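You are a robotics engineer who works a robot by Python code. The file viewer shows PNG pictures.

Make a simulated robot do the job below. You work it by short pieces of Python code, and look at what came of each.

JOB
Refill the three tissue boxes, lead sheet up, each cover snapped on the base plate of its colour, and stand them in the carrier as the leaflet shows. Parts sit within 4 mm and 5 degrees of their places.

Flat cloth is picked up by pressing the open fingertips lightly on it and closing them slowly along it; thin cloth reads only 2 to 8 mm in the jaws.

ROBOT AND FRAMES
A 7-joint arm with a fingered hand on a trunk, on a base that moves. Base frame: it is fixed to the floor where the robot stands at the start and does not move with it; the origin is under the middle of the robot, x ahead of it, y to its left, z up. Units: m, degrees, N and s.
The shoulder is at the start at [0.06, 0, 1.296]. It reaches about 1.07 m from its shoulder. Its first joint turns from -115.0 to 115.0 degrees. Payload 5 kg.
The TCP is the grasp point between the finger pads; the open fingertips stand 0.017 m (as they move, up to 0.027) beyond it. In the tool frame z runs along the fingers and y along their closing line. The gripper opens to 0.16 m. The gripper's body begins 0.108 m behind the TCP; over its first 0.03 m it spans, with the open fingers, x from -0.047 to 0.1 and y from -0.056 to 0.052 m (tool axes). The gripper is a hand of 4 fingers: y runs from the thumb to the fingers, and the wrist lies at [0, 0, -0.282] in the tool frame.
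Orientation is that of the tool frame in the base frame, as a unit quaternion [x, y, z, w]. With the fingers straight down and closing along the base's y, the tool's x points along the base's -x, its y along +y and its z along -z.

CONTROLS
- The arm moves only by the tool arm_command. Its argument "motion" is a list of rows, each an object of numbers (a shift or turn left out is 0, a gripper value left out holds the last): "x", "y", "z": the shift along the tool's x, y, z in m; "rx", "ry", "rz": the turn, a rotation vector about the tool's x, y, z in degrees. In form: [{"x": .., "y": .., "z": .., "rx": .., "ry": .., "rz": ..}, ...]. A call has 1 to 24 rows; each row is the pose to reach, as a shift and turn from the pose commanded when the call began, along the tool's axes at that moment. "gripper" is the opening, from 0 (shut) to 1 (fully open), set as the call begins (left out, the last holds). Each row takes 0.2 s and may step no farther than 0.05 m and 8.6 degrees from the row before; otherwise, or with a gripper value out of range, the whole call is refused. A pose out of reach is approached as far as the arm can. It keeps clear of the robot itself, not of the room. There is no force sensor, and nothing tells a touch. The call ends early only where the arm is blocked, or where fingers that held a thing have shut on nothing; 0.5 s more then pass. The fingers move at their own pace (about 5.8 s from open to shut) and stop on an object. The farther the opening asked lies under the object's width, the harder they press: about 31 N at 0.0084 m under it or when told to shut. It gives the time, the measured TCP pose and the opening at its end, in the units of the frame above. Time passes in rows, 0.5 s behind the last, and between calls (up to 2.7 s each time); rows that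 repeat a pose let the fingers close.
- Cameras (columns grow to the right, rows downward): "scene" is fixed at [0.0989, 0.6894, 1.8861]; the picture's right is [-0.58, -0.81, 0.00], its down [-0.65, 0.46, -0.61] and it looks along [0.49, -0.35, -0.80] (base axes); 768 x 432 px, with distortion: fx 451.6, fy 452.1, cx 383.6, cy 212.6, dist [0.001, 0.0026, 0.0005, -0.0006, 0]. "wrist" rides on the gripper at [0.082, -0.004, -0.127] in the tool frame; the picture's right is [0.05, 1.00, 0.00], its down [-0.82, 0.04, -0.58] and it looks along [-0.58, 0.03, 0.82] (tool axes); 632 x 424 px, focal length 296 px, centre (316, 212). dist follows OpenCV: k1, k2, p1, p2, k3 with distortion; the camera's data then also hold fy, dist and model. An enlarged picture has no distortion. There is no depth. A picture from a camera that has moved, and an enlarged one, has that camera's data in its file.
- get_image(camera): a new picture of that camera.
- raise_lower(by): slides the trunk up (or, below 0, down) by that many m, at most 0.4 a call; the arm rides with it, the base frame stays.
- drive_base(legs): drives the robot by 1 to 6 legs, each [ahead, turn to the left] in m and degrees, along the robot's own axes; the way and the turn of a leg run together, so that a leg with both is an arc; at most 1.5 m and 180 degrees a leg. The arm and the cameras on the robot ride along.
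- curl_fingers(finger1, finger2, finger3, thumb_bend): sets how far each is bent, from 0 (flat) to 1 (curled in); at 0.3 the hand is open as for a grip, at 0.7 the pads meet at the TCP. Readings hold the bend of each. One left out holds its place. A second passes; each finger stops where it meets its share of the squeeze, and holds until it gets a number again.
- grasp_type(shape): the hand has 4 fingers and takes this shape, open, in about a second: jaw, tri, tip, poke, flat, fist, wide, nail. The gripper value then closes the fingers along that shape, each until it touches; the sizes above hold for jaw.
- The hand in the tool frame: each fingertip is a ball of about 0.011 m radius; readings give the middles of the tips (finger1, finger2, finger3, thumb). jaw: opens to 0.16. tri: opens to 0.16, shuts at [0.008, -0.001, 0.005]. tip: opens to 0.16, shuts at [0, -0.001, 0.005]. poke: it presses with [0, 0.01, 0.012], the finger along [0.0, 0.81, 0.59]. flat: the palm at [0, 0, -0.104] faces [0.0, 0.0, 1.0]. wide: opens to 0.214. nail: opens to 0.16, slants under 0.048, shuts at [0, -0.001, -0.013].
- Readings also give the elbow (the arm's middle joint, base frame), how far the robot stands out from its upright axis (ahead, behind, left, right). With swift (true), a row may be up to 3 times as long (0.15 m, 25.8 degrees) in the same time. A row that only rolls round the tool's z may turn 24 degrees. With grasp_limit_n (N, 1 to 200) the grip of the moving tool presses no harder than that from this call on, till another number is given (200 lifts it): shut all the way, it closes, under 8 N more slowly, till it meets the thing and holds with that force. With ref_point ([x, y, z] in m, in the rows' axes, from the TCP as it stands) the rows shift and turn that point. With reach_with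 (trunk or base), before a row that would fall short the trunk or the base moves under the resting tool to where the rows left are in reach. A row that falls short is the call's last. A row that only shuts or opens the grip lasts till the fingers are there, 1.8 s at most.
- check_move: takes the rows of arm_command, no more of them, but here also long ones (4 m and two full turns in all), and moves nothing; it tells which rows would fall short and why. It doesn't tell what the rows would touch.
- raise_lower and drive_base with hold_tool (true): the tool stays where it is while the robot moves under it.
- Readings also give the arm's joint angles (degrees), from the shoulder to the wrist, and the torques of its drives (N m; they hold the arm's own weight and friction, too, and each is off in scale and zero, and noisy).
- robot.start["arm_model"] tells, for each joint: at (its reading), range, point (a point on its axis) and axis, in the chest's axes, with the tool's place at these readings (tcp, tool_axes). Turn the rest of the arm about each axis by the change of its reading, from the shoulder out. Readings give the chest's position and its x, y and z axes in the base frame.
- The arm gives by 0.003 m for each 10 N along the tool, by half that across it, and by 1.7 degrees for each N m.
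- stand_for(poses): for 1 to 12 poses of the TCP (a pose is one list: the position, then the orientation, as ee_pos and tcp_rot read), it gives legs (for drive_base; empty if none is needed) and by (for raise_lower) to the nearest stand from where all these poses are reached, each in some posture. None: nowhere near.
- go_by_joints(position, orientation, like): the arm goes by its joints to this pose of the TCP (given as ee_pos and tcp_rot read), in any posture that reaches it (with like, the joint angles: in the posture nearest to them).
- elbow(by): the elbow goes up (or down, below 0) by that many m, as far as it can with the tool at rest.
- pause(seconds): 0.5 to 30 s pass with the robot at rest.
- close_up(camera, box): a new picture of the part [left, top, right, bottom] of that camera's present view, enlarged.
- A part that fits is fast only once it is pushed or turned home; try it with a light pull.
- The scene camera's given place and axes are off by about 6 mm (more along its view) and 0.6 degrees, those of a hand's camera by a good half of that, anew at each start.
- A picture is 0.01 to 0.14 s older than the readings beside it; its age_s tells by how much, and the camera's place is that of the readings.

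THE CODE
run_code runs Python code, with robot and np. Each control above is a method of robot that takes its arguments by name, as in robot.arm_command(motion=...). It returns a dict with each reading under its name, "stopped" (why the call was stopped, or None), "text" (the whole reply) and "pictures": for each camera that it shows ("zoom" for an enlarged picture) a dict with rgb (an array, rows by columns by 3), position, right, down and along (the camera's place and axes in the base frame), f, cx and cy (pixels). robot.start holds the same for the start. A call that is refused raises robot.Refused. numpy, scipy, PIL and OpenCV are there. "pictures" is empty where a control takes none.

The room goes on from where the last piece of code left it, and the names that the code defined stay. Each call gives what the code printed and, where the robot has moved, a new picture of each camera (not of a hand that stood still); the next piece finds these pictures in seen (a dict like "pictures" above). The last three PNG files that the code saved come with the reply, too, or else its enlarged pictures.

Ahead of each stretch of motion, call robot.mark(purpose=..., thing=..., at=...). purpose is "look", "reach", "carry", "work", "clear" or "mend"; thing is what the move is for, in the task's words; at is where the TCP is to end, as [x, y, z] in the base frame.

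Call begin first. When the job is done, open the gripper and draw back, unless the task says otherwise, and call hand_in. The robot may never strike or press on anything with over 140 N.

Request:
begin()

```text
The code runs in /workdir/runs/start0.
t: 0.0
ee_pos: [0.4219, -0.3012, 1.2603]
tcp_rot: [0.0, 1.0, 0.0, 0.0]
gripper_width: 0.1599
shape: jaw
bend: [0.3, 0.3, 0.3, 0.3]
fingertips: [[0.0299, 0.09, 0.0065], [-0.0002, 0.0897, 0.0072], [-0.0298, 0.09, 0.0063], [0.0005, -0.0918, 0.004]]
joint angles: [77.7, 11.5, 42.6, 106.2, -30.4, 77.3, -143.8]
joint torques: [-0.22, -14.99, 1.74, -10.88, 0.02, -0.02, 0.11]
elbow: [0.1081, -0.0978, 1.6669]
trunk travel left (down, up): [-0.905, 0.085]
robot x, y, heading: [-0.0001, -0.0012, 0.1]
stands out: [0.489, 0.302, 0.345, 0.41]
chest position: [-0.0001, -0.0009, 1.2959]
chest axes: [[1.0, 0.0, 0.0], [0.0, 1.0, 0.0], [0.0, 0.0, 1.0]]
at 0 s; pictures: scene, wrist
```

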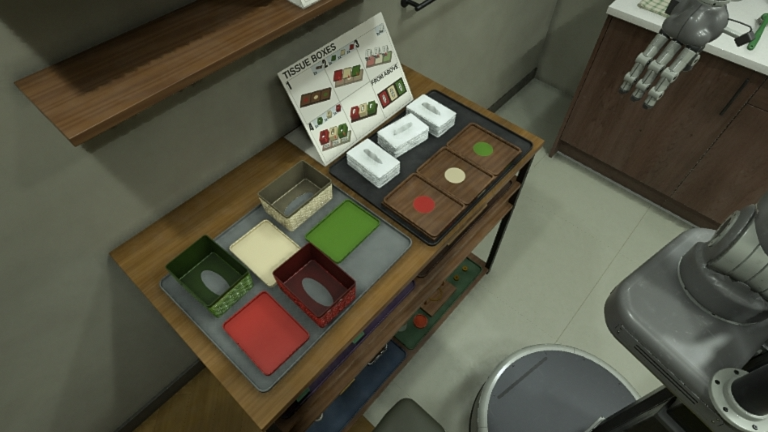

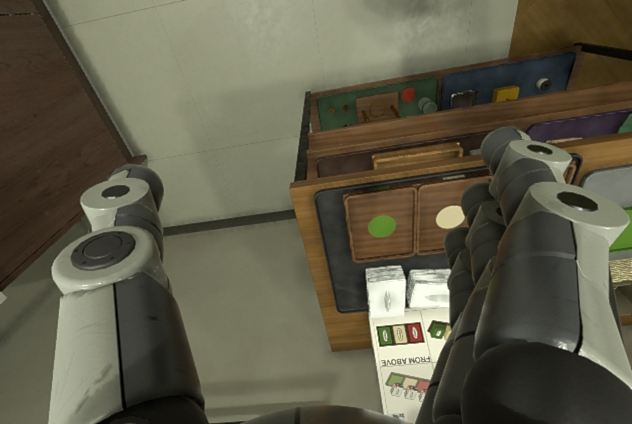

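```python
from PIL import Image
import json
def save(p,name):
    Image.fromarray(np.asarray(p['rgb']).astype(np.uint8)).save(name)
r=robot.close_up(camera='scene',box=[270,5,420,170]); z1=r['pictures']['zoom']; save(z1,'a.png')
r=robot.close_up(camera='scene',box=[150,150,420,400]); z2=r['pictures']['zoom']; save(z2,'b.png')
r=robot.close_up(camera='scene',box=[325,80,545,250]); z3=r['pictures']['zoom']; save(z3,'c.png')
print({k:(v if k!='rgb' else v.shape) for k,v in z1.items()})
print(robot.start.keys())
print(robot.start['arm_model'])
```

```text
{'position': array([0.0989, 0.6894, 1.8861]), 'right': array([-0.5833, -0.8123,  0.    ]), 'down': array([-0.6466,  0.4643, -0.6053]), 'along': array([ 0.4917, -0.3531, -0.796 ]), 'f': 1192.2, 'cx': 485.6, 'cy': 547.5, 'age_s': 0.096, 'rgb': (435, 768, 3)}
dict_keys(['stopped', 'text', 't', 'ee_pos', 'tcp_rot', 'gripper_width', 'shape', 'bend', 'fingertips', 'joint angles', 'joint torques', 'elbow', 'trunk travel left (down, up)', 'robot x, y, heading', 'stands out', 'chest position', 'chest axes', 'pictures', 'arm_model'])
{'at': [77.75, 11.53, 42.65, 106.25, -30.37, 77.27, -143.84], 'range': [[-112.0, 112.0], [-18.0, 155.0], [-147.0, 147.0], [2.0, 147.0], [-164.0, 164.0], [-164.0, 164.0], [-172.0, 172.0]], 'point': [[0.06, 0.0, -0.0999], [0.06, 0.0, 0.0001], [0.0649, -0.0226, 0.1138], [0.1086, -0.0977, 0.3733], [0.2162, -0.1721, 0.3567], [0.4222, -0.3013, 0.2457], [0.4222, -0.3014, 0.1757]], 'axis': [[0.0, 0.0, -1.0], [0.9772, 0.2122, 0.0], [0.0424, -0.1952, 0.9798], [0.5779, 0.8048, 0.1354], [0.7706, -0.4834, -0.4153], [0.6995, 0.5102, -0.5004], [0.0, -0.0005, -1.0]], 'slides': [False, False, False, False, False, False, False], 'tcp': [0.4221, -0.3015, -0.0361], 'tool_axes': [[-1.0, 0.0006, 0.0], [0.0006, 1.0, -0.0005],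 [0.0, -0.0005, -1.0]]}
at 0 s; pictures: a.png, b.png, c.png
```

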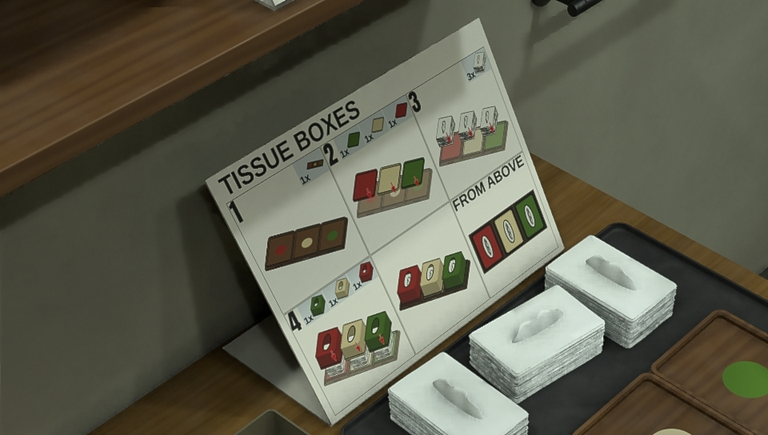

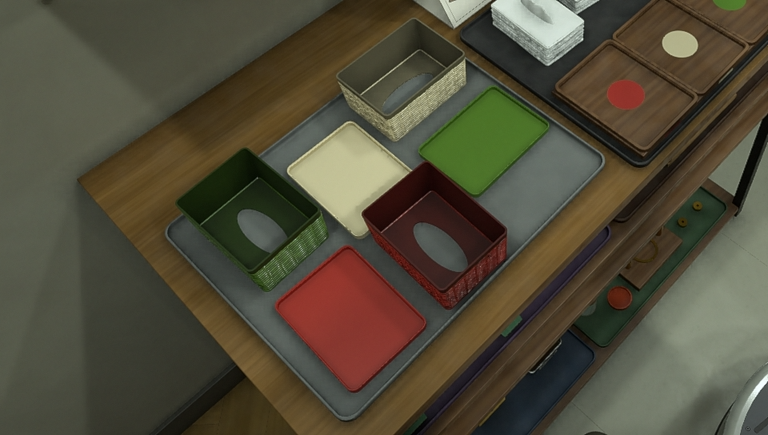

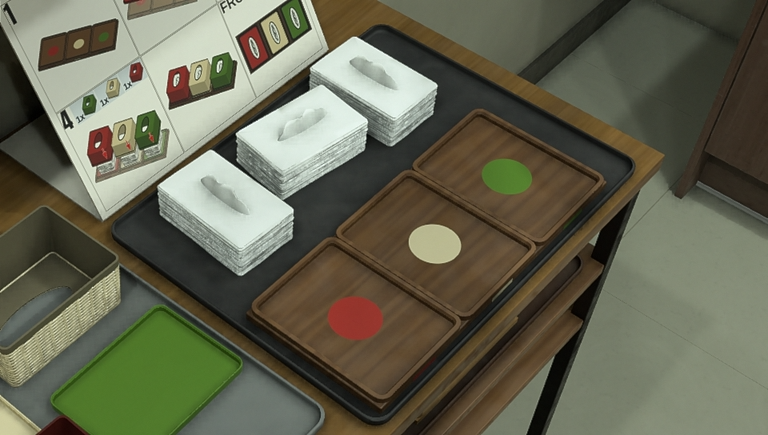

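```python
r=robot.close_up(camera='scene',box=[280,10,410,100]); save(r['pictures']['zoom'],'a.png')
r=robot.close_up(camera='scene',box=[290,80,420,165]); save(r['pictures']['zoom'],'b.png')
r=robot.close_up(camera='wrist',box=[300,160,520,424]); save(r['pictures']['zoom'],'c.png')
print(r['text'])
```

```text
1.61 times; it has an f, cx and cy of its own
at 0 s; pictures: a.png, b.png, c.png
```

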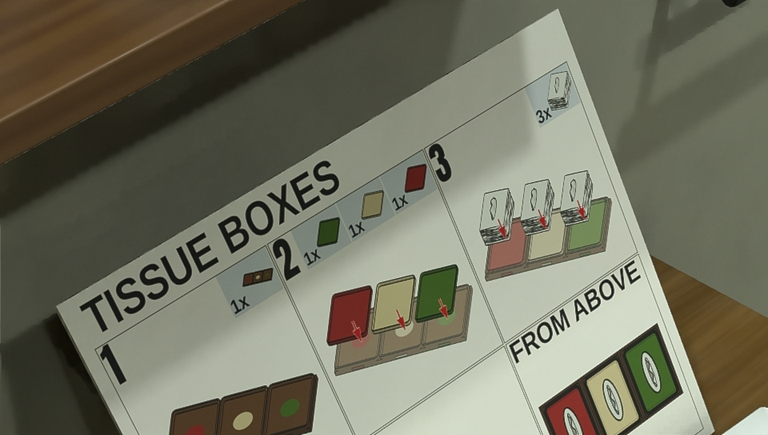

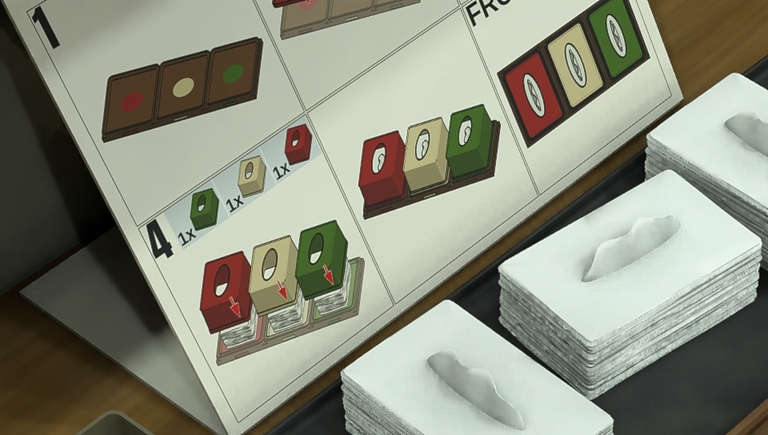

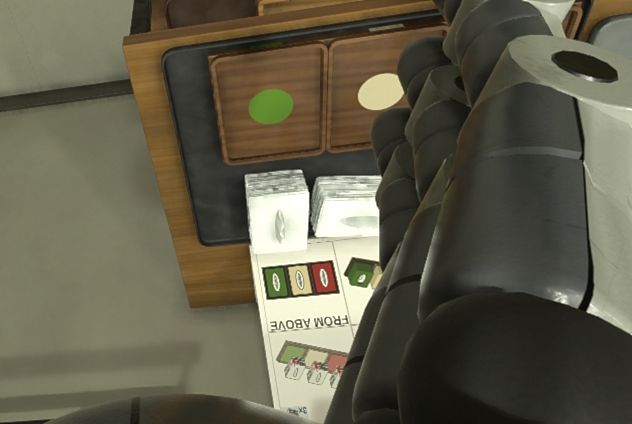

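```python
import cv2
from scipy.spatial.transform import Rotation as Rot
def ray(p,u,v):
    if 'dist' in p and p.get('dist') is not None:
        K=np.array([[p['f'],0,p['cx']],[0,p.get('fy',p['f']),p['cy']],[0,0,1]])
        x,y=cv2.undistortPoints(np.array([[[u,v]]],float),K,np.array(p['dist'],float))[0,0]
    else:
        x=(u-p['cx'])/p['f'];y=(v-p['cy'])/p['f']
    d=x*np.array(p['right'])+y*np.array(p['down'])+np.array(p['along'])
    return np.array(p['position'],float),d/np.linalg.norm(d)
def onz(p,u,v,z):
    o,d=ray(p,u,v); return o+d*(z-o[2])/d[2]
def proj(p,X):
    X=np.atleast_2d(X)-np.array(p['position'])
    M=np.array([p['right'],p['down'],p['along']]).T
    c=np.linalg.solve(M,X.T).T
    return np.c_[p['cx']+p['f']*c[:,0]/c[:,2],p['cy']+p.get('fy',p['f'])*c[:,1]/c[:,2]]
def tri(obs):
    A=np.zeros((3,3));b=np.zeros(3)
    rs=[ray(*o) for o in obs]
    for o,d in rs:
        M=np.eye(3)-np.outer(d,d);A+=M;b+=M@o
    X=np.linalg.solve(A,b)
    return X,[np.linalg.norm(np.cross(X-o,d)) for o,d in rs]
def zoom(cam,box,name=None):
    p=robot.close_up(camera=cam,box=box)['pictures']['zoom']
    if name: save(p,name)
    return p
np.set_printoptions(precision=4,suppress=True)
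S0=robot.start['pictures']['scene'];W0=robot.start['pictures']['wrist']
print({k:v for k,v in S0.items() if k!='rgb'});print({k:v for k,v in W0.items() if k!='rgb'})
zw=zoom('wrist',[280,160,480,330],'a.png')
zs=zoom('scene',[400,85,550,200],'b.png')
def blob(p,f):
    im=p['rgb'].astype(int);m=f(im[...,0],im[...,1],im[...,2]).astype(np.uint8)
    n,l,st,c=cv2.connectedComponentsWithStats(m)
    i=1+np.argmax(st[1:,4]);return c[i],st[i]
g=lambda r,g,b:(g>r+10)&(g>b+40)
a=blob(zw,g);b=blob(zs,g);print(a,b)
print(tri([(zw,*a[0]),(zs,*b[0])]))
```

```text
{'position': array([0.0989, 0.6894, 1.8861]), 'right': array([-0.5833, -0.8123,  0.    ]), 'down': array([-0.6466,  0.4643, -0.6053]), 'along': array([ 0.4917, -0.3531, -0.796 ]), 'f': 451.6, 'cx': 383.6, 'cy': 212.6, 'fy': 452.1, 'dist': array([ 0.001 ,  0.0026,  0.0005, -0.0006,  0.    ]), 'model': 'radial', 'age_s': 0.096}
{'position': array([ 0.3406, -0.3058,  1.3876]), 'right': array([-0.0522,  0.9986,  0.0012]), 'down': array([0.8155, 0.042 , 0.5773]), 'along': array([ 0.5765,  0.0311, -0.8165]), 'f': 295.5, 'cx': 316.0, 'cy': 212.0, 'age_s': 0.123}
(array([320.3672, 165.0356]), array([ 286,  139,   69,   53, 2865], dtype=int32)) (array([413.7415, 241.6958]), array([ 377,  216,   74,   53, 3041], dtype=int32))
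(array([ 0.7289, -0.1442,  0.8903]), [np.float64(0.005888171014950857), np.float64(0.005888171014950792)])
at 0 s; pictures: a.png, b.png
```

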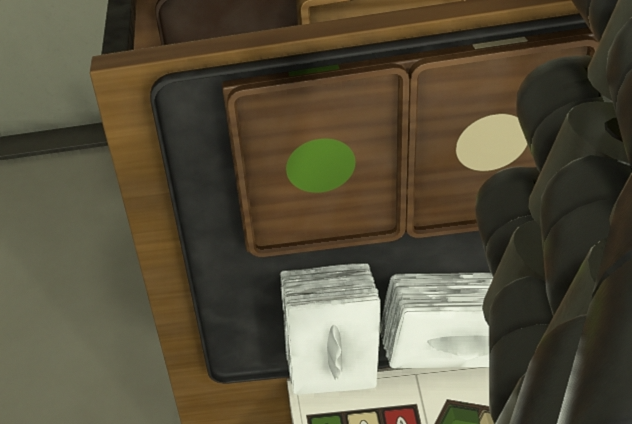

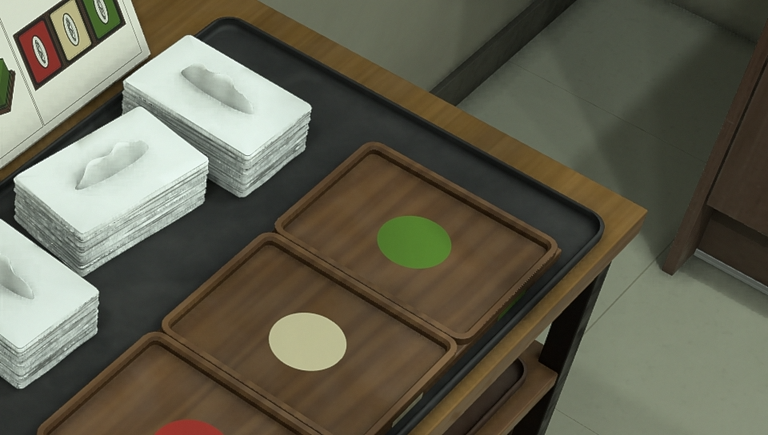

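```python
zA=zoom('scene',[155,225,315,325],'a.png')
zB=zoom('scene',[210,280,370,385],'b.png')
zC=zoom('scene',[245,155,405,255],'c.png')
```

```text
at 0 s; pictures: a.png, b.png, c.png
```

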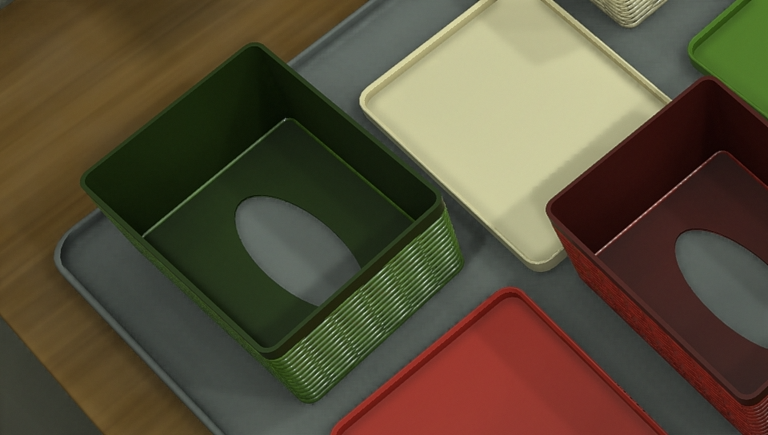

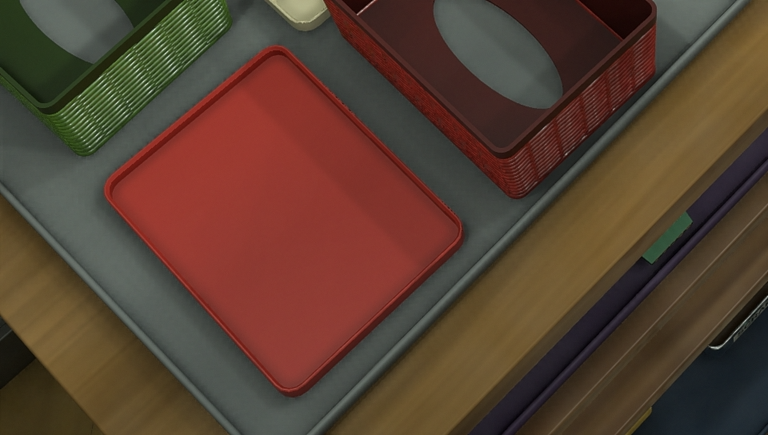

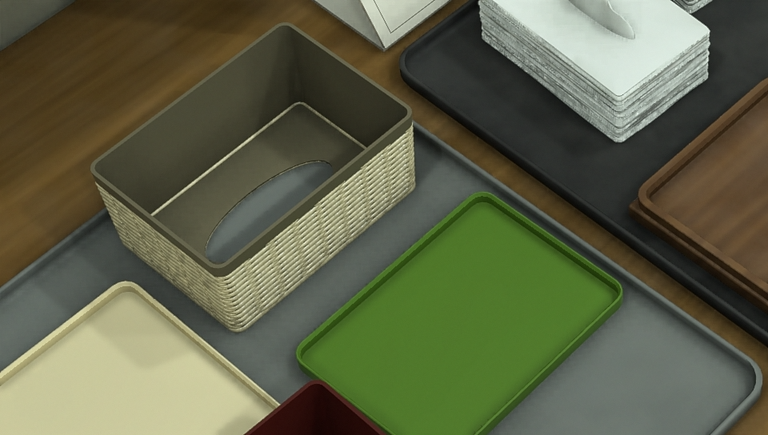

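```python
def tiles():
    T=[]
    for (l,t) in [(140,200),(140,290),(230,140),(230,230),(230,320),(320,70),(320,160),(320,250),(400,70),(400,150)]:
        T.append(zoom('scene',[l,t,l+168,t+95]))
    return T
T0=tiles()
def ortho(ps,z,xr=(0.55,1.1),yr=(-0.3,0.75),res=0.0008,grid=True):
    xs=np.arange(xr[1],xr[0],-res);ys=np.arange(yr[1],yr[0],-res)
    Y,X=np.meshgrid(ys,xs);P=np.c_[X.ravel(),Y.ravel(),np.full(X.size,z)]
    out=np.zeros(X.shape+(3,),np.uint8)
    for p in ps:
        uv=proj(p,P).reshape(X.shape+(2,)).astype(np.float32)
        h,w=p['rgb'].shape[:2]
        im=cv2.remap(np.ascontiguousarray(p['rgb']).astype(np.uint8),uv[...,0],uv[...,1],cv2.INTER_LINEAR)
        m=(uv[...,0]>=0)&(uv[...,0]<w-1)&(uv[...,1]>=0)&(uv[...,1]<h-1)
        out[m]=im[m]
    if grid:
        for x in np.arange(np.ceil(xr[0]*20)/20,xr[1],0.05):
            v=int((xr[1]-x)/res);cv2.line(out,(0,v),(12,v),(0,255,255),1);cv2.putText(out,'%.2f'%x,(14,v+4),0,0.4,(0,255,255),1)
            for y in np.arange(np.ceil(yr[0]*20)/20,yr[1],0.05):
                cv2.circle(out,(int((yr[1]-y)/res),v),1,(0,255,255),-1)
        for y in np.arange(np.ceil(yr[0]*20)/20,yr[1],0.05):
            u=int((yr[1]-y)/res);cv2.line(out,(u,0),(u,12),(0,255,255),1);cv2.putText(out,'%.2f'%y,(u-14,24),0,0.4,(0,255,255),1)
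    return out
Image.fromarray(ortho([S0]+T0,0.89)).save('a.png')
```

```text
at 0 s; pictures: a.png
```

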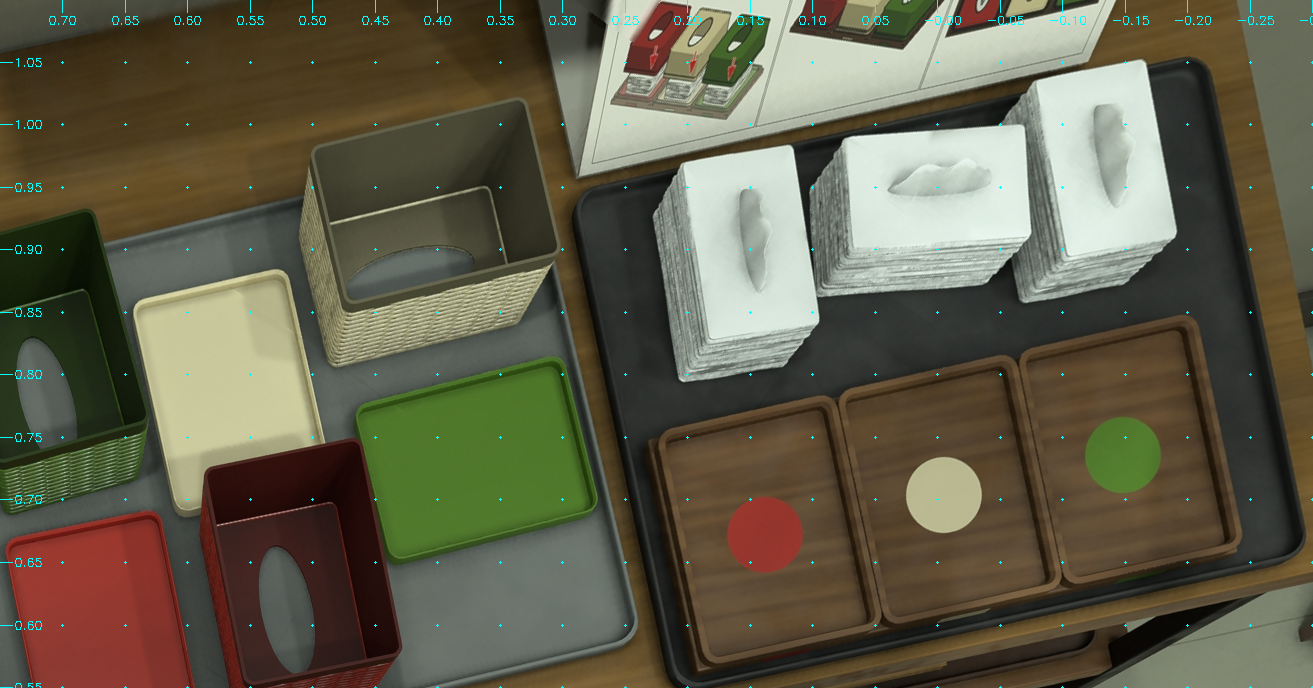

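```python
Image.fromarray(ortho([S0]+T0,0.885,xr=(0.38,1.15),yr=(-0.35,0.92),res=0.0009)).save('a.png')
zD=zoom('scene',[0,0,400,225],'b.png')
zE=zoom('scene',[368,180,768,432],'c.png')
```

```text
at 0 s; pictures: a.png, b.png, c.png
```

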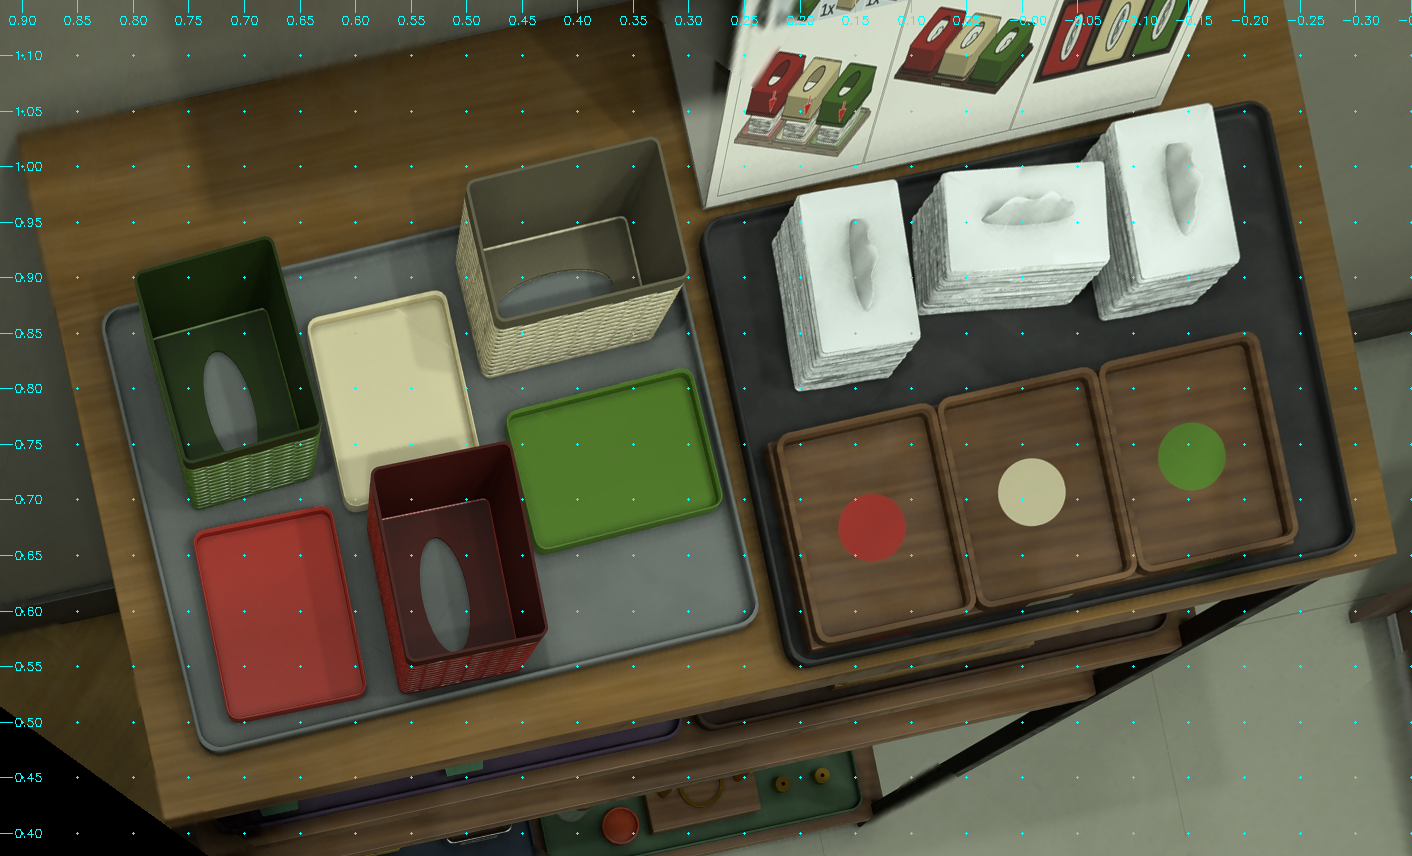

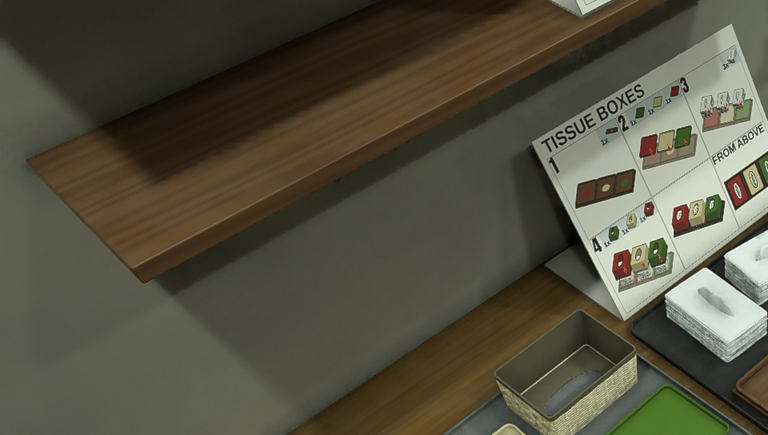

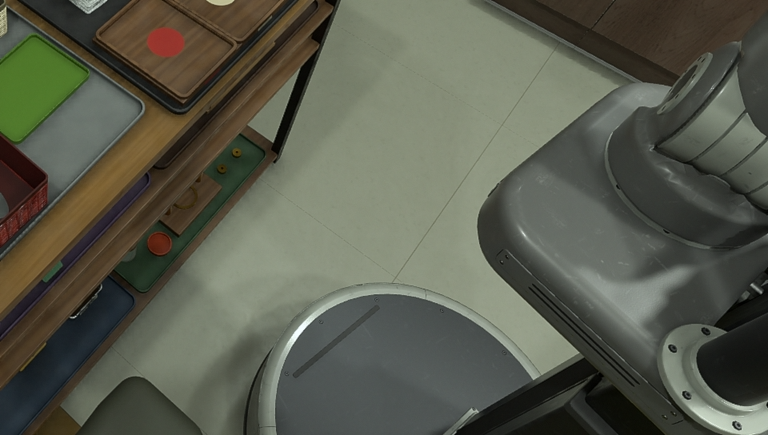

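```python
TH=np.radians(12.3)
U=np.array([np.cos(TH),np.sin(TH),0]);V=np.array([-np.sin(TH),np.cos(TH),0]);Z=np.array([0,0,1.])
def uv(X): X=np.asarray(X); return np.array([X@U,X@V,X[2]])
def W(u,v,z): return u*U+v*V+z*Z
print('table back-left',uv(onz(S0,111,254,0.875)),'front-left',uv(onz(S0,262,428,0.875)),'front-right',uv(onz(S0,544,141,0.875)))
for z in [1.2,1.25,1.3,1.35,1.4,1.45]:
    print(z,'shelf back',uv(onz(zD,27,160,z)),'front',uv(onz(zD,133,268,z)))
for z in [0,0.2,0.3,0.4,0.5]:
    print(z,'obst',uv(onz(zE,135,377,z)),uv(onz(zE,80,430,z)),uv(onz(zE,200,430,z)),'base',onz(zE,262,400,z),onz(zE,380,284,z),onz(zE,530,365,z))
print('chest',onz(zE,480,230,1.15),onz(zE,630,85,1.15))
zF=zoom('scene',[340,340,510,432],'a.png')
zG=zoom('scene',[375,165,500,250],'b.png')
zH=zoom('scene',[295,190,423,262],'c.png')
```

```text
table back-left [1.1987 0.6614 0.875 ] front-left [0.5713 0.6632 0.875 ] front-right [ 0.5693 -0.4761  0.875 ]
1.2 shelf back [1.5277 0.5707 1.2   ] front [1.235  0.5715 1.2   ]
1.25 shelf back [1.4341 0.5767 1.25  ] front [1.1628 0.5774 1.25  ]
1.3 shelf back [1.3405 0.5826 1.3   ] front [1.0905 0.5833 1.3   ]
1.35 shelf back [1.2469 0.5886 1.35  ] front [1.0183 0.5892 1.35  ]
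1.4 shelf back [1.1533 0.5946 1.4   ] front [0.946  0.5951 1.4   ]
1.45 shelf back [1.0598 0.6005 1.45  ] front [0.8737 0.601  1.45  ]
0 obst [0.5134 0.2182 0.    ] [0.5313 0.3862 0.    ] [0.3329 0.2075 0.    ] base [0.247  0.1184 0.    ] [ 0.276  -0.3062  0.    ] [-0.061  -0.4423 -0.    ]
0.2 obst [0.4848 0.2642 0.2   ] [0.5008 0.4145 0.2   ] [0.3235 0.2547 0.2   ] base [0.2313 0.179  0.2   ] [ 0.2572 -0.2006  0.2   ] [-0.0441 -0.3223  0.2   ]
0.3 obst [0.4705 0.2872 0.3   ] [0.4855 0.4286 0.3   ] [0.3187 0.2783 0.3   ] base [0.2234 0.2093 0.3   ] [ 0.2478 -0.1478  0.3   ] [-0.0356 -0.2623  0.3   ]
0.4 obst [0.4562 0.3103 0.4   ] [0.4702 0.4427 0.4   ] [0.314  0.3019 0.4   ] base [0.2156 0.2395 0.4   ] [ 0.2384 -0.095   0.4   ] [-0.0271 -0.2023  0.4   ]
0.5 obst [0.4419 0.3333 0.5   ] [0.455  0.4568 0.5   ] [0.3092 0.3255 0.5   ] base [0.2077 0.2698 0.5   ] [ 0.229  -0.0422  0.5   ] [-0.0186 -0.1423  0.5   ]
chest [0.1474 0.1757 1.15  ] [ 0.1613 -0.1127  1.15  ]
at 0 s; pictures: a.png, b.png, c.png
```

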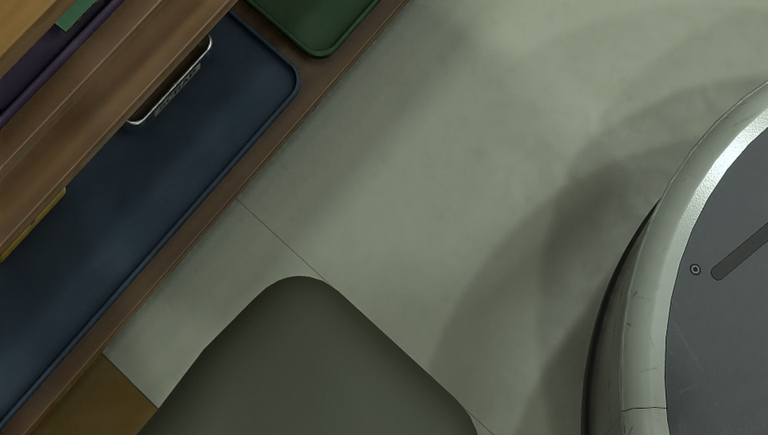

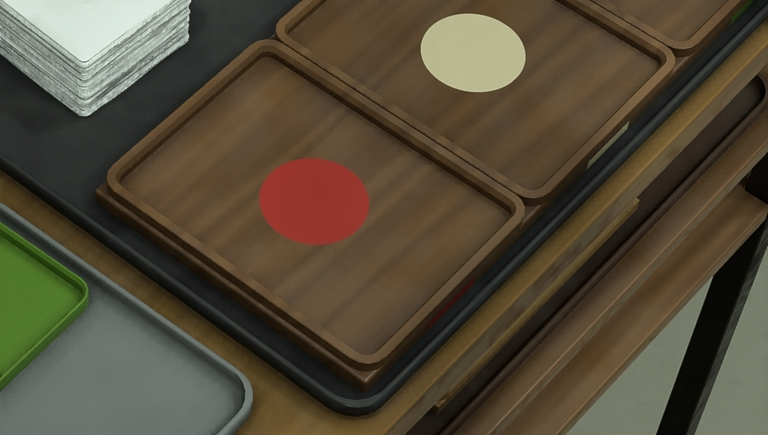

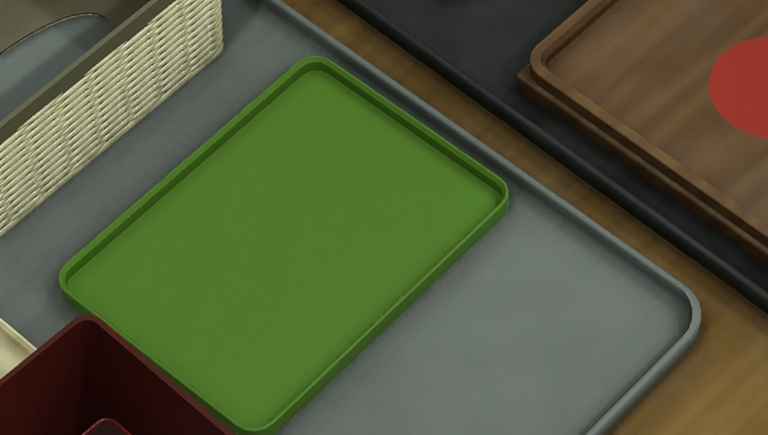

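```python
from scipy.optimize import least_squares
AM=robot.start['arm_model']
Q0=np.array(AM['at']);PT=np.array(AM['point']);AX=np.array(AM['axis']);AX/=np.linalg.norm(AX,axis=1)[:,None];RG=np.array(AM['range'])
def fk(q):
    R=np.eye(3);t=np.zeros(3);pts=[]
    for i in range(7):
        pts.append(R@PT[i]+t)
        Ri=Rot.from_rotvec(AX[i]*np.radians(q[i]-Q0[i])).as_matrix()
        t=t+R@(PT[i]-Ri@PT[i]);R=R@Ri
    return R@np.array(AM['tcp'])+t,R@np.array(AM['tool_axes']).T,np.array(pts)
def ik(p,R,q0,chest,head):
    Rc=Rot.from_euler('z',head,degrees=True).as_matrix()
    pl=Rc.T@(p-chest);Rl=Rc.T@R
    def f(q):
        a,b,_=fk(q)
        return np.r_[(a-pl)*1000,Rot.from_matrix(b@Rl.T).as_rotvec()*300,(q-q0)*0.01]
    s=least_squares(f,np.clip(q0,RG[:,0]+.1,RG[:,1]-.1),bounds=(RG[:,0],RG[:,1]))
    return s.x,np.linalg.norm(s.fun[:6]),(Rc@fk(s.x)[2].T).T+chest
def ori(az,pitch=0):
    # az: azimuth of tool x (camera side) in the table frame with fingers down; pitch>0 swings the fingers toward tool +x
    a=TH+np.radians(az);x=np.array([np.cos(a),np.sin(a),0]);z=-Z;y=np.cross(z,x)
    return np.c_[x,y,z]@Rot.from_euler('y',pitch,degrees=True).as_matrix()
def sim(poses,q,chest,head,p0,R0):
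    for name,p,R in poses:
        n=int(max(np.linalg.norm(p-p0)/0.05,np.degrees(Rot.from_matrix(R@R0.T).magnitude())/10,1))+1
        rv=Rot.from_matrix(R@R0.T).as_rotvec();emax=0
        for k in range(1,n+1):
            q,e,pts=ik(p0+(p-p0)*k/n,Rot.from_rotvec(rv*k/n).as_matrix()@R0,q,chest,head);emax=max(e,emax)
        print(name,np.round(q),'err %.1f'%emax,'elbow',uv(pts[3]).round(2),'wrist',uv(pts[5]).round(2))
        p0,R0=p,R
    return q
ch=np.array([0.22,0,1.25])
p0=fk(Q0)[0]+ch;R0=fk(Q0)[1]
sim([('gplate',W(.79,.2,.9),ori(90)),('gpock',W(.69,-.3,.91),ori(0)),('bplate',W(.893,.389,.9),ori(0)),('bpock',W(.69,-.16,.91),ori(0)),('rplate',W(.727,.525,.9),ori(0)),('rpock',W(.69,-.01,.91),ori(0)),
('pack3',W(.887,-.296,.92),ori(0)),('pack2',W(.9,-.16,.92),ori(80)),('pack1',W(.88,-.01,.92),ori(0)),
('rcov',W(.72,.37,.93),ori(0,45)),('stand',W(.72,.37,.97),ori(0,-45)),('regr',W(.72,.37,.97),ori(0,90)),('place',W(.69,-.01,.97),ori(0,0))],Q0,ch,0,p0,R0)
def Qt(R): return list(Rot.from_matrix(R).as_quat())
print(robot.stand_for(poses=[list(W(.893,.389,.89))+Qt(ori(0)),list(W(.727,.525,.89))+Qt(ori(0)),list(W(.887,-.296,.9))+Qt(ori(0)),list(W(.69,-.3,.9))+Qt(ori(0))]))
```

```text
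gplate [-22.  51.  24.  96. -41.  46.  36.] err 0.0 elbow [0.59 0.01 1.46] wrist [0.79 0.2  1.18]
gpock [ 23.  39.   6. 115. -16.  30.  60.] err 0.0 elbow [ 0.5  -0.21  1.53] wrist [ 0.69 -0.3   1.19]
bplate [-48.  78.   0.  35. -23.  80. 103.] err 0.0 elbow [0.59 0.17 1.3 ] wrist [0.89 0.39 1.18]
bpock [  6.  35.   5. 125. -14.  24.  77.] err 0.0 elbow [ 0.52 -0.13  1.55] wrist [ 0.69 -0.16  1.19]
rplate [-65.  71.  -1.  49. -19.  71. 122.] err 0.0 elbow [0.5  0.24 1.34] wrist [0.73 0.53 1.18]
rpock [-16.  34.   3. 126. -11.  23.  96.] err 0.0 elbow [ 0.52 -0.04  1.55] wrist [ 0.69 -0.01  1.19]
pack3 [ 12.  55.   5.  77. -20.  56.  57.] err 0.0 elbow [ 0.59 -0.2   1.44] wrist [ 0.89 -0.3   1.2 ]
pack2 [ 11.  55.  21.  83. -38.  55.   2.] err 0.0 elbow [ 0.59 -0.18  1.44] wrist [ 0.9  -0.16  1.2 ]
pack1 [-14.  50.   4.  89. -17.  48.  85.] err 0.0 elbow [ 0.59 -0.05  1.47] wrist [ 0.88 -0.01  1.2 ]
rcov [-93.  51. -24. 110. 101. -26.  66.] err 0.0 elbow [0.34 0.26 1.46] wrist [0.52 0.37 1.13]
stand [ -31.  105.  120.   34.  164. -160.   40.] err 24.1 elbow [0.62 0.1  1.17] wrist [0.91 0.36 1.17]
regr [ -19.  121.   72.  105.   44. -164.   82.] err 0.0 elbow [0.59 0.01 1.04] wrist [0.44 0.37 0.97]
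place [  43.  113.  102.  127.  139. -149.   38.] err 0.0 elbow [ 0.51 -0.33  1.1 ] wrist [ 0.69 -0.01  1.25]
{'stopped': None, 'text': 'legs: [[0.0, 33.7], [0.2704, 0.0], [0.0, -33.7]]\nby: -0.1', 'legs': [[0.0, 33.7], [0.2704, 0.0], [0.0, -33.7]], 'by': -0.1, 'pictures': {}}
at 0 s; pictures: scene, wrist
```

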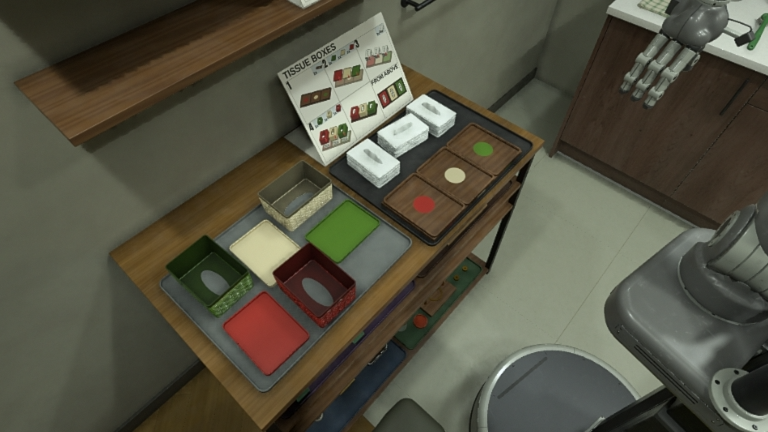

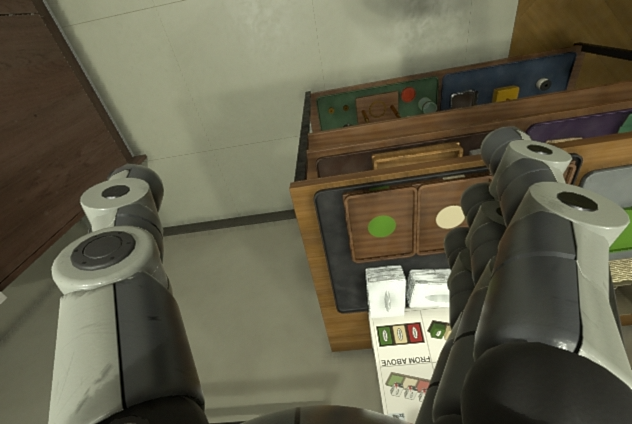

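```python
zI=zoom('scene',[570,0,768,112],'a.png')
st=robot.start
Rt=Rot.from_quat(st['tcp_rot']).as_matrix()
tips=np.array(st['fingertips'])@Rt.T+np.array(st['ee_pos'])
print(proj(zI,tips),proj(W0,tips))
im=np.array(W0['rgb']).copy()
for a in proj(W0,tips): cv2.circle(im,tuple(np.round(a).astype(int)),2,(255,0,0),-1)
Image.fromarray(im).resize((1264,848),Image.LANCZOS).save('b.png')
```

```text
[[294.09   416.9506]
 [247.0557 389.0873]
 [202.7484 360.635 ]
 [438.9331 270.3264]] [[506.9236 146.6458]
 [482.0486 198.606 ]
 [464.5511 241.2473]
 [137.1147 185.4497]]
at 0 s; pictures: a.png, b.png
```

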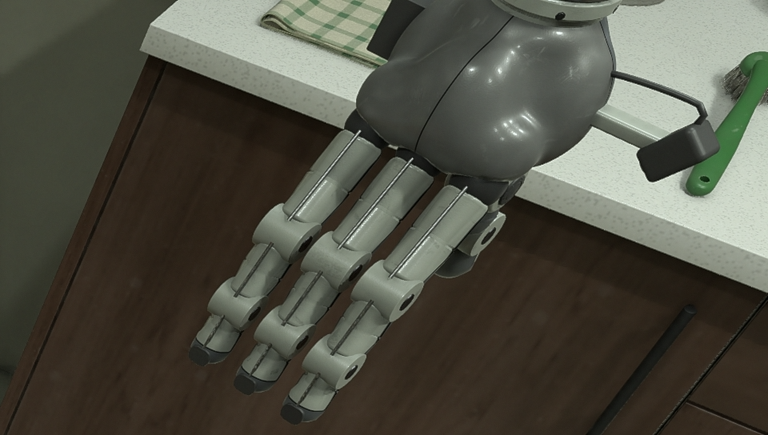

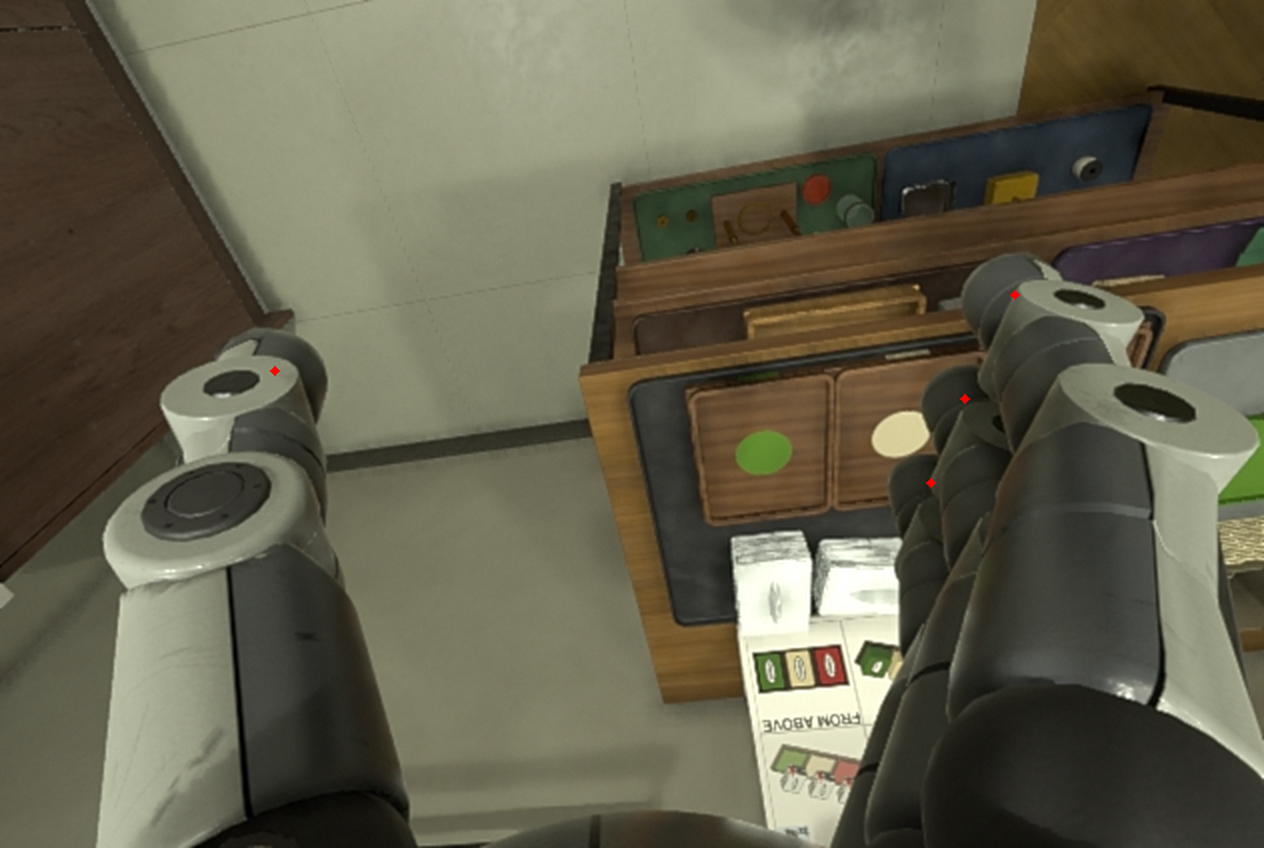

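```python
def intool(p,r,u,v,x):
    R=Rot.from_quat(r['tcp_rot']).as_matrix();o,d=ray(p,u,v);o=R.T@(o-np.array(r['ee_pos']));d=R.T@d
    return o+d*(x-o[0])/d[0]
for a in [(577.5,201,.042),(540,149.5,.041),(103,250,.013),(115.5,191.5,.012)]:
    print(intool(W0,st,*a))
print(Rt.T@(W0['position']-np.array(st['ee_pos'])),Rt.T@W0['right'],Rt.T@W0['down'],Rt.T@W0['along'])
```

```text
[ 0.042   0.0672 -0.0615]
[ 0.041   0.0816 -0.0236]
[ 0.013  -0.0695 -0.0567]
[ 0.012  -0.0856 -0.0203]
[ 0.0813 -0.0046 -0.1273] [ 0.0522  0.9986 -0.0012] [-0.8155  0.042  -0.5773] [-0.5765  0.0311  0.8165]
at 0 s; pictures: none, as the robot has not moved
```

```python
from scipy.spatial.transform import Slerp
from scipy.ndimage import uniform_filter1d
last=robot.start; LOG=[]
def cur(r=None):
    r=r or last
    return np.array(r['ee_pos'],float),Rot.from_quat(r['tcp_rot']).as_matrix()
def plan(wps,vl=0.045,va=8.0,blend=1.5,start=None):
    p0,R0=start or cur()
    P=[p0]+[np.array(w[0],float) for w in wps];Rs=[R0]+[w[1] for w in wps]
    dp=[p0];dq=[Rot.from_matrix(R0).as_quat()];K=20
    for i in range(1,len(P)):
        v=wps[i-1][2] if len(wps[i-1])>2 else vl
        rv=Rot.from_matrix(Rs[i]@Rs[i-1].T).as_rotvec()
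        n=max(int(np.ceil(K*max(np.linalg.norm(P[i]-P[i-1])/v,np.degrees(np.linalg.norm(rv))/va))),1)
        for k in range(1,n+1):
            dp.append(P[i-1]+(P[i]-P[i-1])*k/n)
            q=Rot.from_matrix(Rot.from_rotvec(rv*k/n).as_matrix()@Rs[i-1]).as_quat()
            dq.append(q if q@dq[-1]>0 else -q)
    D=np.c_[np.array(dp),np.array(dq)];w=int(blend*K)//2*2+1;h=w//2
    D=np.r_[np.repeat(D[:1],h,0),D,np.repeat(D[-1:],h,0)]
    D=uniform_filter1d(D,w,axis=0,mode='nearest')
    n=int(np.ceil((len(D)-1)/K));idx=np.round(np.linspace(0,len(D)-1,n+1)).astype(int)[1:]
    return [(D[i,:3],Rot.from_quat(D[i,3:]).as_matrix()) for i in idx]
def rows(path,p0,R0):
    out=[]
    for p,R in path:
        d=R0.T@(p-p0);r=np.degrees(Rot.from_matrix(R0.T@R).as_rotvec())
        out.append(dict(zip(['x','y','z','rx','ry','rz'],[round(float(a),5) for a in np.r_[d,r]])))
    return out
def show(r):
    p,R=cur(r)
    print('t',r['t'],'stop',r['stopped'],'tcp uv',uv(p),'x',uv(R[:,0]).round(3),'z',uv(R[:,2]).round(3),'w',r['gripper_width'],'q',r['joint angles'],'chest z',r['chest position'][2])
def took(r):
    global last
    last=r;LOG.append(r);show(r);return r
def go(wps,grip=None,vl=0.045,va=8.0,blend=1.5,start=None,**kw):
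    path=plan(wps,vl,va,blend,start);p0,R0=start or cur()
    nc=int(np.ceil(len(path)/24));per=int(np.ceil(len(path)/nc))
    for c in range(nc):
        seg=path[c*per:(c+1)*per];a=dict(kw)
        if grip is not None and c==0:a['gripper']=float(min(1,grip/0.16))
        r=took(robot.arm_command(motion=rows(seg,p0,R0),**a))
        p0,R0=seg[-1]
        if r['stopped'] or np.linalg.norm(cur()[0]-p0)>0.012:
            print(r['text']);raise RuntimeError('short')
    return r
def chk(wps,start=None):
    p0,R0=start or cur()
    print(robot.check_move(motion=rows([(w[0],w[1]) for w in wps],p0,R0))['text'])
tgt=W(0.575,0.26,1.16)
chk([(tgt,ori(90))])
robot.mark(purpose='reach',thing='green base plate',at=list(W(0.79,0.2,0.91)))
r=go([(tgt,ori(90))],grip=0.142)
print(r['text'],r['pictures'].keys())
```

```text
every row is in reach
fingertips at the last pose, as now bent (base frame): [[0.589, 0.425, 1.152], [0.595, 0.395, 1.152], [0.601, 0.366, 1.152], [0.417, 0.357, 1.155]]
t 3.9 stop None tcp uv [0.5755 0.2603 1.1573] x [0.002 1.    0.   ] z [-0.003  0.    -1.   ] w 0.141 q [-9.0, 37.4, 44.3, 91.2, -49.1, 74.5, 27.5] chest z 1.2954
t: 3.9
ee_pos: [0.5068, 0.3769, 1.1573]
tcp_rot: [0.628, 0.778, -0.001, -0.001]
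gripper_width: 0.141
shape: jaw
bend: [0.35, 0.35, 0.35, 0.35]
fingertips: [[0.0294, 0.0809, 0.0067], [-0.0006, 0.0812, 0.0068], [-0.0296, 0.0805, 0.0076], [0.0003, -0.0829, 0.0038]]
joint angles: [-9.0, 37.4, 44.3, 91.2, -49.1, 74.5, 27.5]
joint torques: [-0.5, -23.72, 5.5, -8.68, 0.07, -0.1, 0.02]
elbow: [0.3074, 0.0686, 1.5881]
joints allow a turn about the tool's z of: [160.0, -210.0]
trunk travel left (down, up): [-0.905, 0.085]
robot x, y, heading: [-0.0001, -0.0012, 0.1]
stands out: [0.61, 0.302, 0.483, 0.345]
chest position: [0.0, -0.0009, 1.2954]
chest axes: [[1.0, 0.0, -0.0001], [0.0, 1.0, 0.0], [0.0001, 0.0, 1.0]] dict_keys([])
at 4 s; pictures: scene, wrist
```

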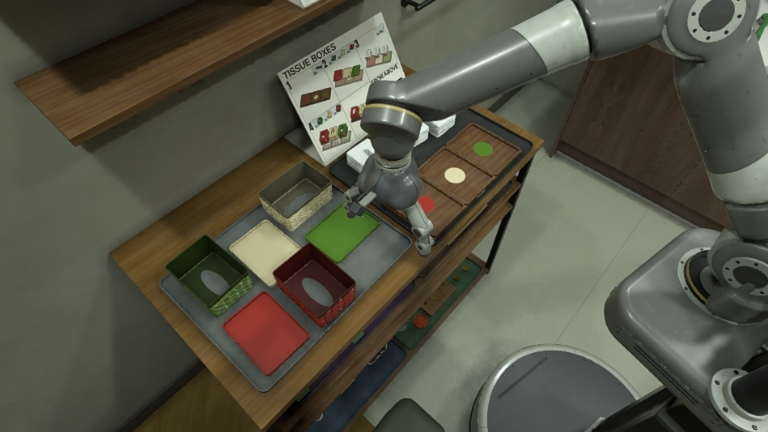

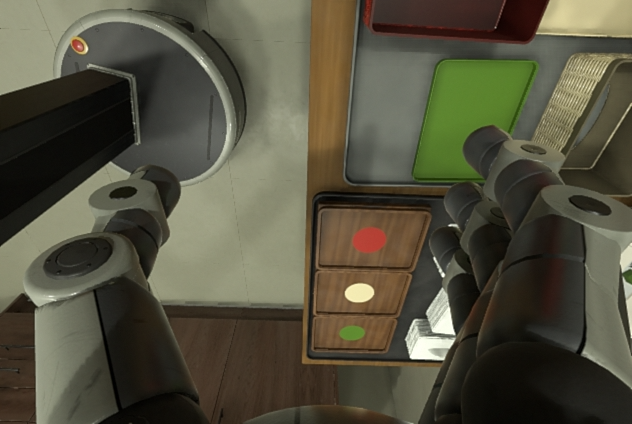

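```python
W1=seen['wrist'];r1=last
print({k:v for k,v in W1.items() if k!='rgb'})
for z in [0.05,0.15,0.3]: print(z,uv(onz(W1,247,110,z)),uv(onz(W1,237,120,z)),uv(onz(W1,53,60,z)))
w1a=zoom('wrist',[290,180,470,375],'a.png')
w1b=zoom('wrist',[380,30,632,200],'b.png')
s1=zoom('scene',[320,160,490,260],'c.png')
```

```text
{'position': array([0.4861, 0.4555, 1.2854]), 'right': array([ 0.9657,  0.2597, -0.0033]), 'down': array([ 0.2141, -0.7885,  0.5765]), 'along': array([ 0.1472, -0.5575, -0.817 ]), 'f': 295.5, 'cx': 316.0, 'cy': 212.0, 'age_s': 0.105}
0.05 [ 0.3013 -0.0304  0.05  ] [ 0.2558 -0.074   0.05  ] [-0.4126  0.1201  0.05  ]
0.15 [ 0.3232 -0.0003  0.15  ] [ 0.2814 -0.0404  0.15  ] [-0.3329  0.138   0.15  ]
0.3 [0.3561 0.0449 0.3   ] [0.3198 0.0101 0.3   ] [-0.2134  0.1649  0.3   ]
at 4 s; pictures: a.png, b.png, c.png
```

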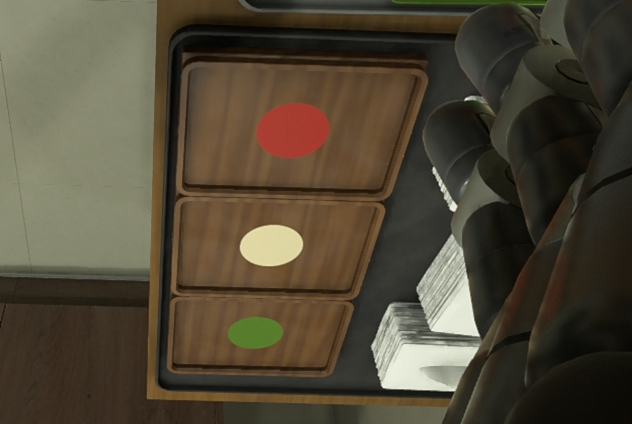

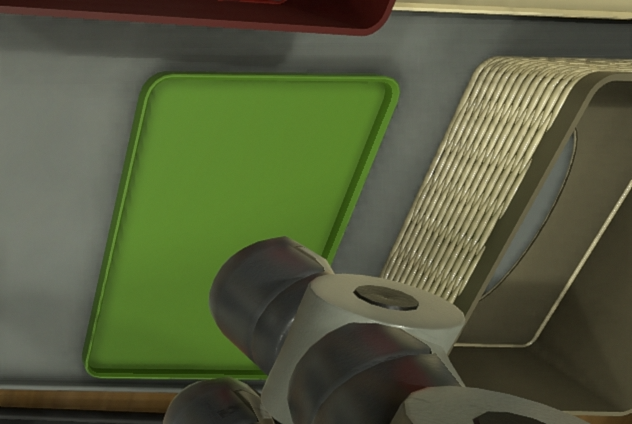

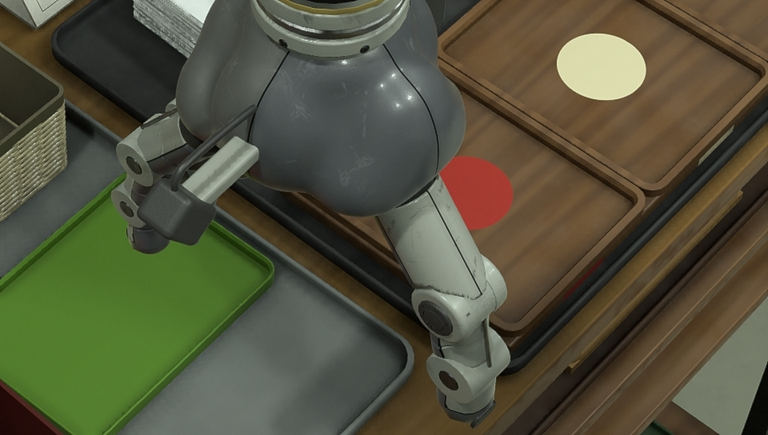

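```python
robot.mark(purpose='reach',thing='green base plate',at=list(W(0.79,0.2,0.91)))
r=took(robot.drive_base(legs=[[0.108,38],[0.108,-25.7]]));print(r['text'])
```

```text
t 11.1 stop stopped in leg 1: the robot was blocked (the scanner: something stands in an arm's way); the commanded pose is now the measured one tcp uv [0.4295 0.5424 1.1579] x [-0.553  0.833  0.   ] z [ 0.  0. -1.] w 0.1418 q [-8.9, 37.3, 44.3, 91.3, -49.0, 74.3, 27.3] chest z 1.2954
t: 11.1
ee_pos: [0.3041, 0.6214, 1.1579]
tcp_rot: [0.376, 0.927, 0.0, 0.0]
gripper_width: 0.1418
shape: jaw
bend: [0.35, 0.35, 0.35, 0.35]
fingertips: [[0.0294, 0.0809, 0.0067], [-0.0006, 0.0812, 0.0068], [-0.0296, 0.0805, 0.0076], [0.0003, -0.0829, 0.0038]]
joint angles: [-8.9, 37.3, 44.3, 91.3, -49.0, 74.3, 27.3]
joint torques: [-0.8, -23.99, 5.49, -9.08, 0.38, 0.01, 0.02]
elbow: [0.3148, 0.2551, 1.5841]
trunk travel left (down, up): [-0.905, 0.085]
robot x, y, heading: [0.0907, 0.0263, 33.5]
stands out: [0.611, 0.302, 0.482, 0.345]
chest position: [0.0922, 0.0274, 1.2954]
chest axes: [[0.8334, 0.5526, -0.0002], [-0.5526, 0.8334, -0.0002], [0.0001, 0.0002, 1.0]]
stopped in leg 1: the robot was blocked (the scanner: something stands in an arm's way); the commanded pose is now the measured one
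at 11 s; pictures: scene, wrist
```

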